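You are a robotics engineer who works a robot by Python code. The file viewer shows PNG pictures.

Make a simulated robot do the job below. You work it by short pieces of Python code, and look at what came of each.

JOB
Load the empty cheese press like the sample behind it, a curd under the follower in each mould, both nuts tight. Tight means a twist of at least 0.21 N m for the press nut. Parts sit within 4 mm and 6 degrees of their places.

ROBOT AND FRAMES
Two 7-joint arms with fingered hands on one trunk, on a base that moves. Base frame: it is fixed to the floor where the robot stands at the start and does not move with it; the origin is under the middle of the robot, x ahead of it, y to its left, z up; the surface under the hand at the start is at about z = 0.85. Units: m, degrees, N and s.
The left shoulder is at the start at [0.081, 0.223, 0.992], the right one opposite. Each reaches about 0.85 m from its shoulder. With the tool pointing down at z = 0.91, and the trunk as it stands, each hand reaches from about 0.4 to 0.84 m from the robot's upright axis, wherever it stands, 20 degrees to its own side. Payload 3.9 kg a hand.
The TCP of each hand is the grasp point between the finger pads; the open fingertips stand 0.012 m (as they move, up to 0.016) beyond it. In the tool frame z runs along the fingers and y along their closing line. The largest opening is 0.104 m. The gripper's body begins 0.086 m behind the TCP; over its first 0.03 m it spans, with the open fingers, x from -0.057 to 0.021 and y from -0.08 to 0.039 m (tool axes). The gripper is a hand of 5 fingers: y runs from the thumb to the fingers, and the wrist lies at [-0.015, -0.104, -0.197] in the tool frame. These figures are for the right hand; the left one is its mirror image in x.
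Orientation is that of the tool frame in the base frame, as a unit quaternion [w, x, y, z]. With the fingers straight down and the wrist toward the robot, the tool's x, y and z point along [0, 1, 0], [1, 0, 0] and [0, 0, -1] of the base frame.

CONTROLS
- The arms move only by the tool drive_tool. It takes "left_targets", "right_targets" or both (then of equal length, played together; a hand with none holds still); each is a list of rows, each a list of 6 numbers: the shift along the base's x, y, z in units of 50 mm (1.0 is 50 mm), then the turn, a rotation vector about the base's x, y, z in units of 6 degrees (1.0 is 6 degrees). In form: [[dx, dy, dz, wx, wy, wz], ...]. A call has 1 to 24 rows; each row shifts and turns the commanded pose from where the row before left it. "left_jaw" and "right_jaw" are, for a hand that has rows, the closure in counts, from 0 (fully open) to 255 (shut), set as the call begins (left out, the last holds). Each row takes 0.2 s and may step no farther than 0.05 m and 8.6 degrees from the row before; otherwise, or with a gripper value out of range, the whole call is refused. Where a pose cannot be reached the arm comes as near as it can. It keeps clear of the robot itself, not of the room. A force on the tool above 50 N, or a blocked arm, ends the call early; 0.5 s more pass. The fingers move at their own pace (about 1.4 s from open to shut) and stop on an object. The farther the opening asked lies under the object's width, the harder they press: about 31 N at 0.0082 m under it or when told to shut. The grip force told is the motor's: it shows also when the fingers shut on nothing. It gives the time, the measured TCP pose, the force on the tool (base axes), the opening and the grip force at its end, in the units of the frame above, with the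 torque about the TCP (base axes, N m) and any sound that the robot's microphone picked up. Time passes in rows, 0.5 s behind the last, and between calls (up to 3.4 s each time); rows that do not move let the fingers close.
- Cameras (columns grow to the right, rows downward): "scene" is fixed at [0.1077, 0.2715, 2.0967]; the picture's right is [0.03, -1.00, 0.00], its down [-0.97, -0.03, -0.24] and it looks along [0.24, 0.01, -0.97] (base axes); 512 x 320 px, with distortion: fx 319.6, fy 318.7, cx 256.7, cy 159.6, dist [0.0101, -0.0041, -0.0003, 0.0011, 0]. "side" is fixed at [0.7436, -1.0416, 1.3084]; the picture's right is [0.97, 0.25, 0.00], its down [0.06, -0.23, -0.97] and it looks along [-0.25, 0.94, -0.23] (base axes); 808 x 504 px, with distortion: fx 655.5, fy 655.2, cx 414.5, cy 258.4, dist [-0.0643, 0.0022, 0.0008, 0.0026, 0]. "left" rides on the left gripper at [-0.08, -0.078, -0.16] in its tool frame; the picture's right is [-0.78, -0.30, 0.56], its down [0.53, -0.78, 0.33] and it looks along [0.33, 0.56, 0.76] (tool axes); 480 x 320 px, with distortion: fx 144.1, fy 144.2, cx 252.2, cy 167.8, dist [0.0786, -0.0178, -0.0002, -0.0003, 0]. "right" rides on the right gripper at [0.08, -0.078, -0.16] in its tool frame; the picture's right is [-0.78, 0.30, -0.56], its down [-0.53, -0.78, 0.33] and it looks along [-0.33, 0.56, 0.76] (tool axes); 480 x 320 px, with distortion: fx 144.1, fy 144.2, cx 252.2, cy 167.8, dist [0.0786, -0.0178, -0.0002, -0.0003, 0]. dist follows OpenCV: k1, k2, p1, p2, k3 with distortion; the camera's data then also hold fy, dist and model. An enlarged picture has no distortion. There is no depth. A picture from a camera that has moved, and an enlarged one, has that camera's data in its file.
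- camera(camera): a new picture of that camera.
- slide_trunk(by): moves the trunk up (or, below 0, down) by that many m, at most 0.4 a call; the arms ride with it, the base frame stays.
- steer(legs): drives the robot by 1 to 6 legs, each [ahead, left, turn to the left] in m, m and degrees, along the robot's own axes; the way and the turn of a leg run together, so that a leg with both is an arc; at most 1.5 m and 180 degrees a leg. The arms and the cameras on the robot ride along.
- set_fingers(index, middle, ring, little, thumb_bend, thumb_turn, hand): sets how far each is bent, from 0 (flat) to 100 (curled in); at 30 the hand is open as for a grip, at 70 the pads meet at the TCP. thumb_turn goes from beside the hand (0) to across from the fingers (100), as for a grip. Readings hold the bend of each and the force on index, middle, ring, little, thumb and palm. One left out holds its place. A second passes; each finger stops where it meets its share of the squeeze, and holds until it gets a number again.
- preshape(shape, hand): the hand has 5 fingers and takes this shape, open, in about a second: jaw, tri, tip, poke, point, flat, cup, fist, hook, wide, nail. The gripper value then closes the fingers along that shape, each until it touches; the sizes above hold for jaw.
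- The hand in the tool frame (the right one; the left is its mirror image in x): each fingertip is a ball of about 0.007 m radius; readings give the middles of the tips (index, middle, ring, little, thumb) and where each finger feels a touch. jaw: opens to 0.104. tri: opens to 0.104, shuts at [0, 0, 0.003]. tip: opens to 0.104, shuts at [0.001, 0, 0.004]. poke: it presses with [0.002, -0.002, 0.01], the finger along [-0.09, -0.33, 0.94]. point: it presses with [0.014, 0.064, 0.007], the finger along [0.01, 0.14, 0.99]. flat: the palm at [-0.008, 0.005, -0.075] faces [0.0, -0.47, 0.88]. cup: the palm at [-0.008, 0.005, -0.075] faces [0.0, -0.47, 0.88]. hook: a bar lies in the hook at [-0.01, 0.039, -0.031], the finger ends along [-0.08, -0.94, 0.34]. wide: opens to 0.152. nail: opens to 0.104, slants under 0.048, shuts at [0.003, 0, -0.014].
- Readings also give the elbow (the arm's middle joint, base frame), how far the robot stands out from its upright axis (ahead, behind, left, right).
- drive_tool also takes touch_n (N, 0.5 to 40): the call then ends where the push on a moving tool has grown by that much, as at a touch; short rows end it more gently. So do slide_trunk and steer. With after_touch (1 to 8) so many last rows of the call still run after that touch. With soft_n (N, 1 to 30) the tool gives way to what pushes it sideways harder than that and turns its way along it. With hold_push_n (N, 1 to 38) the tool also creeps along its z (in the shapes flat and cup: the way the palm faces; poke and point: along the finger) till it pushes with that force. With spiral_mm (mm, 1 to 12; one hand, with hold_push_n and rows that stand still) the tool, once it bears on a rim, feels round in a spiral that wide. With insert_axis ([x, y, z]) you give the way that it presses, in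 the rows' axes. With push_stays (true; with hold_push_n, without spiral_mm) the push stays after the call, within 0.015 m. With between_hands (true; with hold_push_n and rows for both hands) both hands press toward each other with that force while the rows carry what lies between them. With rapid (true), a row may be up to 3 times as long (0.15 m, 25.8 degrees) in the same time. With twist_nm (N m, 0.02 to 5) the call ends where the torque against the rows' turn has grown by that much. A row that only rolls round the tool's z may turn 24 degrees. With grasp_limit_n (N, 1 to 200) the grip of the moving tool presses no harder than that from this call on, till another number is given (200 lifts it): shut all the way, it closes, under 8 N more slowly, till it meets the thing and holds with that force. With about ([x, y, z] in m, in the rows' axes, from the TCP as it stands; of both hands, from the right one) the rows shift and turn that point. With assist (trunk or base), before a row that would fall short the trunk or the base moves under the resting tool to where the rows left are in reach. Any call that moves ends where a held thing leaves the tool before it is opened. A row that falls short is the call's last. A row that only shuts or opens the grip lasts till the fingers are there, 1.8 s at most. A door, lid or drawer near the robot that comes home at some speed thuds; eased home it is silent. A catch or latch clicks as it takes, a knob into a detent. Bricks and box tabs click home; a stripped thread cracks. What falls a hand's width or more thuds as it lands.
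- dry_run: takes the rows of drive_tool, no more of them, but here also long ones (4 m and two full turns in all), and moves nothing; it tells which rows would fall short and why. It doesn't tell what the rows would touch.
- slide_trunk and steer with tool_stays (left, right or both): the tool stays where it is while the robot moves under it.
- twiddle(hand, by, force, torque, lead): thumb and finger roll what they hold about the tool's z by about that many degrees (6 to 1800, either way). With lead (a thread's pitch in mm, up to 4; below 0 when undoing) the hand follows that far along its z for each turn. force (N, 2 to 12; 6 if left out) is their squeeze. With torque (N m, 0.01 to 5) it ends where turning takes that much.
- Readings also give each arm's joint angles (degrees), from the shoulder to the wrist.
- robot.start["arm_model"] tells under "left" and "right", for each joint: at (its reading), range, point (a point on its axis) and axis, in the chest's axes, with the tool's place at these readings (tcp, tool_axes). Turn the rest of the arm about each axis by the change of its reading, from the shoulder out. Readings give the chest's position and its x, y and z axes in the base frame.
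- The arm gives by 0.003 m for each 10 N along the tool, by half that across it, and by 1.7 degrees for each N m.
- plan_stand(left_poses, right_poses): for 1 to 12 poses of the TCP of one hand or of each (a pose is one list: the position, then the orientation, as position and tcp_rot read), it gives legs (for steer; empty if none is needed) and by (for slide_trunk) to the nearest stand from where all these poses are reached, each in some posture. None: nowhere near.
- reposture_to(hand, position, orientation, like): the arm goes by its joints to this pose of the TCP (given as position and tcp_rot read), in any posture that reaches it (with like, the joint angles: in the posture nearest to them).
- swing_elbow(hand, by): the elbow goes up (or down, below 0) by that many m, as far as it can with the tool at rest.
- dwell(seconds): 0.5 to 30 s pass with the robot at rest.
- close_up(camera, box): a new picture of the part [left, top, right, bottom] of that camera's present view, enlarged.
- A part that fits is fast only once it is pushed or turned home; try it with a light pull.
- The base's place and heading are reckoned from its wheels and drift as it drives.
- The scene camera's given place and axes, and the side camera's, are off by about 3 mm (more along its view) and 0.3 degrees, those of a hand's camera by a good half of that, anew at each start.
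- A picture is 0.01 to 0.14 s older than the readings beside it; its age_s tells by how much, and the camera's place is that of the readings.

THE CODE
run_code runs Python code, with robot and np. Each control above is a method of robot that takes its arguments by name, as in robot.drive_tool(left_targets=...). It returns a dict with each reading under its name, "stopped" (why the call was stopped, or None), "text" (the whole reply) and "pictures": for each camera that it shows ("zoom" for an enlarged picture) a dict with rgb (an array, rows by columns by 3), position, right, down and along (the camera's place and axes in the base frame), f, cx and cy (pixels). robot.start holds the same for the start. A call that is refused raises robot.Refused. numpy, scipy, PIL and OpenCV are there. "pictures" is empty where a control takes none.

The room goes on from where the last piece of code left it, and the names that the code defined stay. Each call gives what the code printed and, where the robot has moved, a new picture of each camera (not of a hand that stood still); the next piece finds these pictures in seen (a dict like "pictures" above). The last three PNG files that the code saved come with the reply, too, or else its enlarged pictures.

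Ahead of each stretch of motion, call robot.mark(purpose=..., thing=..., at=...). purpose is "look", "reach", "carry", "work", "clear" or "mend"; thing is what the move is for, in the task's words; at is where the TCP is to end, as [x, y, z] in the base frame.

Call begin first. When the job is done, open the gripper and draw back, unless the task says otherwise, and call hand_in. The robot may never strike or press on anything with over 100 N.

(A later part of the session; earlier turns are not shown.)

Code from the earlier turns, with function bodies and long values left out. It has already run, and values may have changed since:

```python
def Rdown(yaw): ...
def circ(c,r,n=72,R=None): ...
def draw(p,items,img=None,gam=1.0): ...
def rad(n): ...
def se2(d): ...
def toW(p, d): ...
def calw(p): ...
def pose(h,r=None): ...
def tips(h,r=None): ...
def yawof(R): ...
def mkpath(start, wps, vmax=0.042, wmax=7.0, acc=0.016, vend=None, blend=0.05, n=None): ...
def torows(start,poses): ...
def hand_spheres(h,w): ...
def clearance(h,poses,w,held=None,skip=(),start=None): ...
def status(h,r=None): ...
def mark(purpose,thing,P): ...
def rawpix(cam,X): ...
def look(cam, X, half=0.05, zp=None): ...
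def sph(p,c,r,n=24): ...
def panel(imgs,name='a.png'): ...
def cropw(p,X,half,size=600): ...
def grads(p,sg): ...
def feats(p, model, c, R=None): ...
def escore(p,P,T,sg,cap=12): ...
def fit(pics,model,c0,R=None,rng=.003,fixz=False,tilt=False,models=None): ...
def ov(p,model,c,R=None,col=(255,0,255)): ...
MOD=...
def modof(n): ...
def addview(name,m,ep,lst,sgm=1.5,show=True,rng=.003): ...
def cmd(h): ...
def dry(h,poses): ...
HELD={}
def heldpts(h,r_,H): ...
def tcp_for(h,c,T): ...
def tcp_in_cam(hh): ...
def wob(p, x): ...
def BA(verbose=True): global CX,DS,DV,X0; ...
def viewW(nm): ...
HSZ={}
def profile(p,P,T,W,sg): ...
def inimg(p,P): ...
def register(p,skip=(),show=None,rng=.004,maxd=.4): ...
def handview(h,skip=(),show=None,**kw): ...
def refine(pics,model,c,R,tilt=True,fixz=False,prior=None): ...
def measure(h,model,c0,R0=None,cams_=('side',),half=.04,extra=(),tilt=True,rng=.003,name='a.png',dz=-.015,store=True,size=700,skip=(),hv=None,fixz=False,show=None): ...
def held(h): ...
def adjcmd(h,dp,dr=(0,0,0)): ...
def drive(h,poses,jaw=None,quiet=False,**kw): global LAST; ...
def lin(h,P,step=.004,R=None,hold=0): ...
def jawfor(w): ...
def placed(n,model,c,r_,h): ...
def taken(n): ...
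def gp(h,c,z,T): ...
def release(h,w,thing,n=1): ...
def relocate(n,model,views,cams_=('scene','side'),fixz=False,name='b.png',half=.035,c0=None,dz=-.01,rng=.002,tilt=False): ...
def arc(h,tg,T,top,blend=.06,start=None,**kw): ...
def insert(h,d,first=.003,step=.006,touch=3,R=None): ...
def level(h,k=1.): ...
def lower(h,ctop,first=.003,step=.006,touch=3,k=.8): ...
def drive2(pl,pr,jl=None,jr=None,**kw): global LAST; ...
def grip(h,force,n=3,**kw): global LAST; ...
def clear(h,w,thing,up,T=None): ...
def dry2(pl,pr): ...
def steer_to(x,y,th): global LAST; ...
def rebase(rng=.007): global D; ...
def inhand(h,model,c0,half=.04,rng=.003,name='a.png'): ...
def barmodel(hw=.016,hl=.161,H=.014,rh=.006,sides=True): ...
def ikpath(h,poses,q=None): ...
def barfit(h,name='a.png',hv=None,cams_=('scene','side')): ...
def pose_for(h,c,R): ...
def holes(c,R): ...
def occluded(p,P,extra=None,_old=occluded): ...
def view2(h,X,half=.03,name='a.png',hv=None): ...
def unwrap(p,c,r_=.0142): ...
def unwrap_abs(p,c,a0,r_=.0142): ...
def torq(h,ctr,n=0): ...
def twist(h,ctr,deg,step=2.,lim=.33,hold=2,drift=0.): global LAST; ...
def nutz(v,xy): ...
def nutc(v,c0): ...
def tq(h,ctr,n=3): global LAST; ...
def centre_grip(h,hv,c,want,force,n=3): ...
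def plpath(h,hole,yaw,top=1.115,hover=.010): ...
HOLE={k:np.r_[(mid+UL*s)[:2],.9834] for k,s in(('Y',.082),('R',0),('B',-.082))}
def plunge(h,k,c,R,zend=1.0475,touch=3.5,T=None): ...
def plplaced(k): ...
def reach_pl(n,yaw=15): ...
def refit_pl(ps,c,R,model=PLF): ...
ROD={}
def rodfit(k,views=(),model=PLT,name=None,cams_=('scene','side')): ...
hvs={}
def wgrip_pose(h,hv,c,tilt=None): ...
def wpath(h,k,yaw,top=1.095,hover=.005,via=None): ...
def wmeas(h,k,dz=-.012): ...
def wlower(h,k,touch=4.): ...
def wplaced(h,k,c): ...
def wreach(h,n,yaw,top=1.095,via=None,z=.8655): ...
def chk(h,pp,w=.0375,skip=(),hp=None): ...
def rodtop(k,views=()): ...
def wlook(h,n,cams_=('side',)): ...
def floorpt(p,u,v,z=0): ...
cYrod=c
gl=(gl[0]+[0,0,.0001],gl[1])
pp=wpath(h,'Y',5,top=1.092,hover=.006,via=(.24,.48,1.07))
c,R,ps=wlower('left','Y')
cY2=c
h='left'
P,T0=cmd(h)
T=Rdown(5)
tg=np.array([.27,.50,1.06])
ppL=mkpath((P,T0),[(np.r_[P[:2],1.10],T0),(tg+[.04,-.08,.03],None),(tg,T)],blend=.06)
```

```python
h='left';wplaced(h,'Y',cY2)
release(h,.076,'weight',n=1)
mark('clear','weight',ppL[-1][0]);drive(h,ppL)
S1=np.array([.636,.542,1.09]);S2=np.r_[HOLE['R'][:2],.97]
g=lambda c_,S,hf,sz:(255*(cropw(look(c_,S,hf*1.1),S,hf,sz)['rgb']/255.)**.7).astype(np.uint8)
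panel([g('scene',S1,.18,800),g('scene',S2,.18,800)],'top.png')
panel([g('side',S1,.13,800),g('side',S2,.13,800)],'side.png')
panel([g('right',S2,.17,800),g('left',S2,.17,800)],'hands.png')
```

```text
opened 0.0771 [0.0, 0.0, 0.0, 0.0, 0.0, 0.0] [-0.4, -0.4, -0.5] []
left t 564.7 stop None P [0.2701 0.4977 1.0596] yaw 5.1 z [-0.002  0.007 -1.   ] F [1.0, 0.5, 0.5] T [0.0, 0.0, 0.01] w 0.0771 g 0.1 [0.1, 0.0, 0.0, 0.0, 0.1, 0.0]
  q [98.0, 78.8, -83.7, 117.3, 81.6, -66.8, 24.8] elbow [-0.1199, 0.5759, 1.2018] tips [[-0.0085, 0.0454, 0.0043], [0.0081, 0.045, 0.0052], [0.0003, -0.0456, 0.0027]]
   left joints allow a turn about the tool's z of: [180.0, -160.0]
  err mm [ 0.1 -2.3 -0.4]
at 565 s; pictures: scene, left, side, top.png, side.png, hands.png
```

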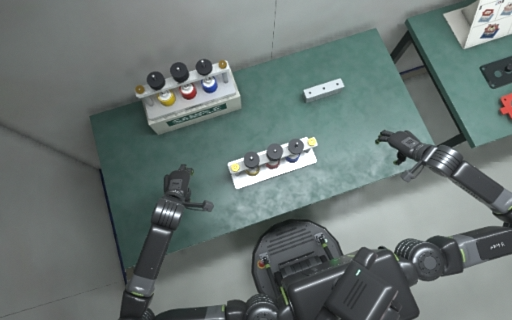

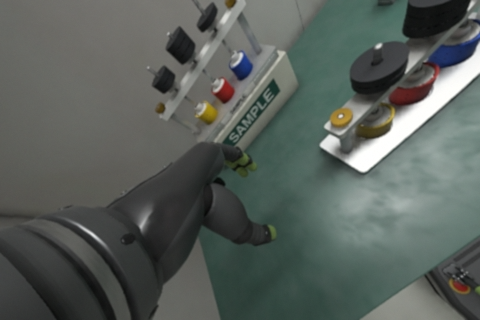

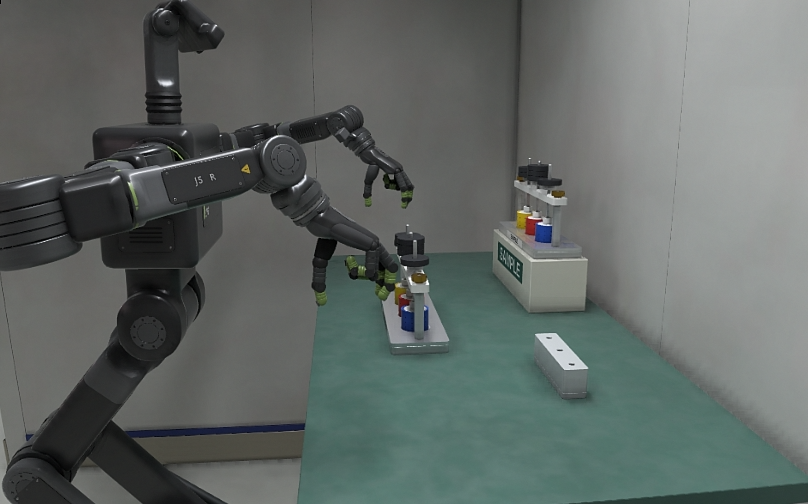

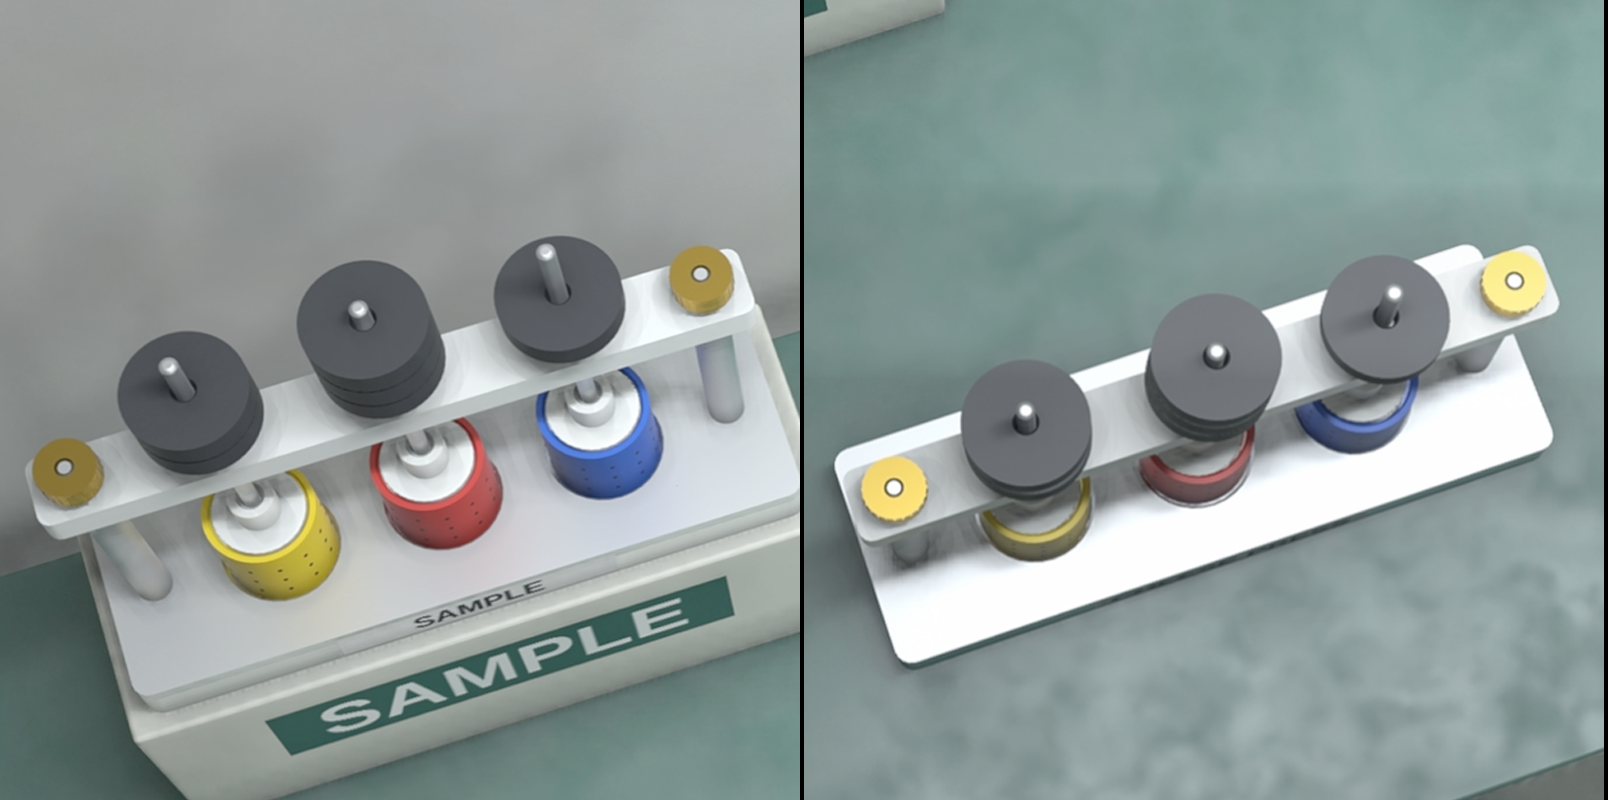

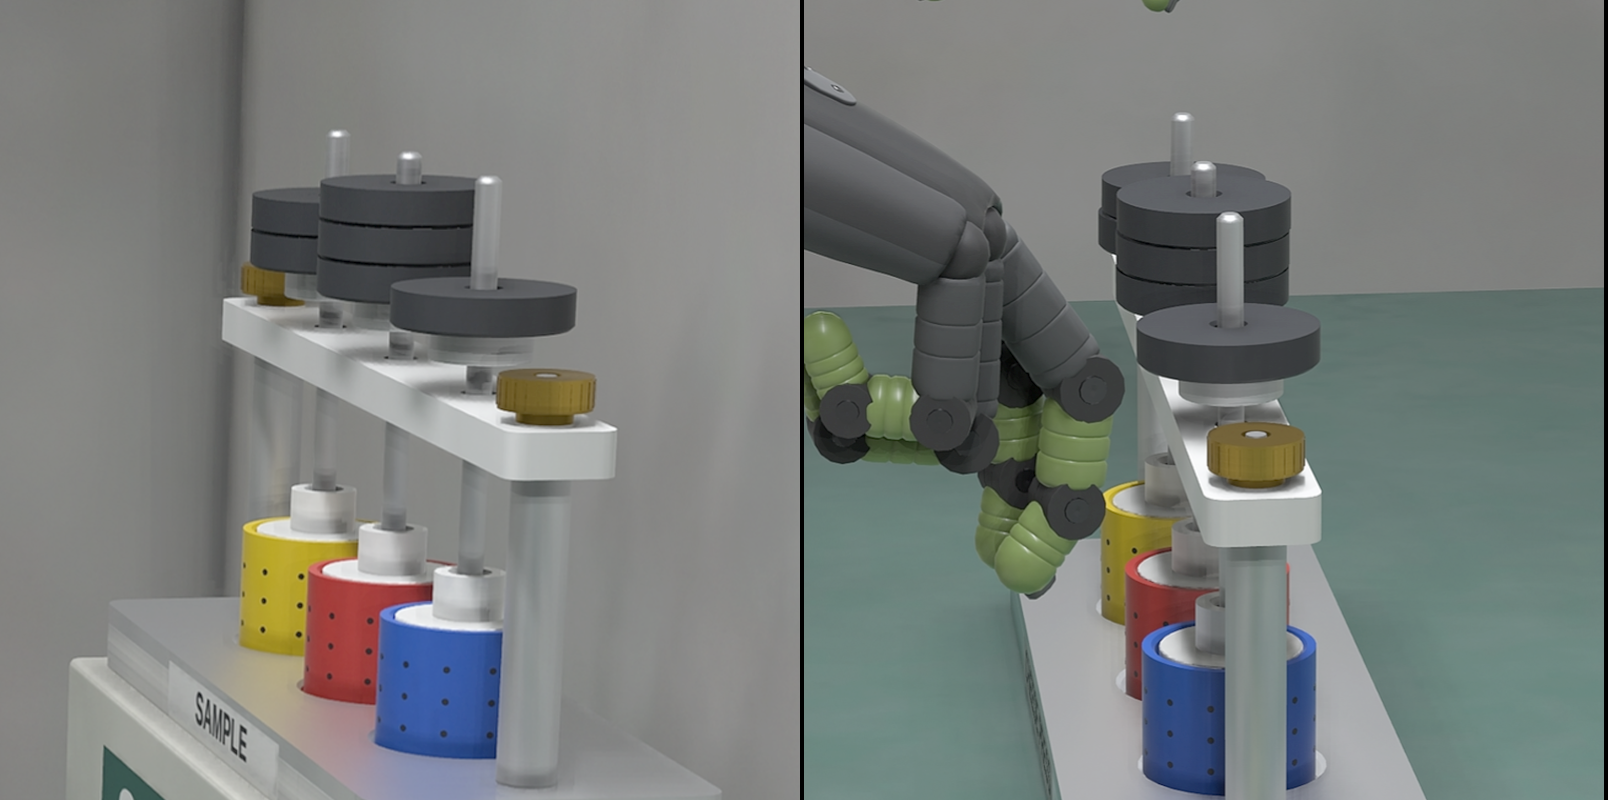

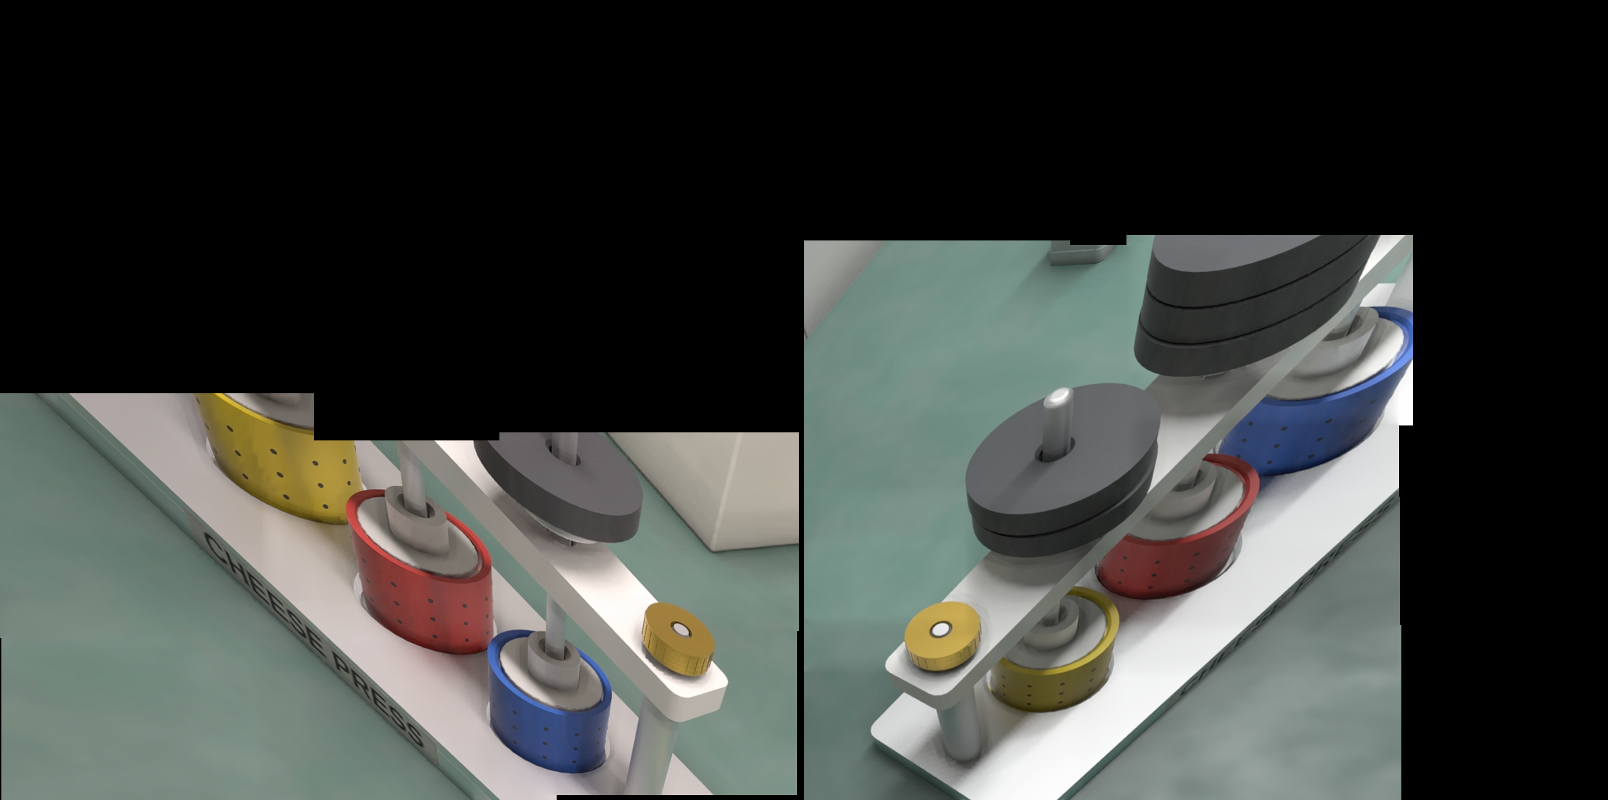

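Request:
hand_in()

```text
Handed in.
```

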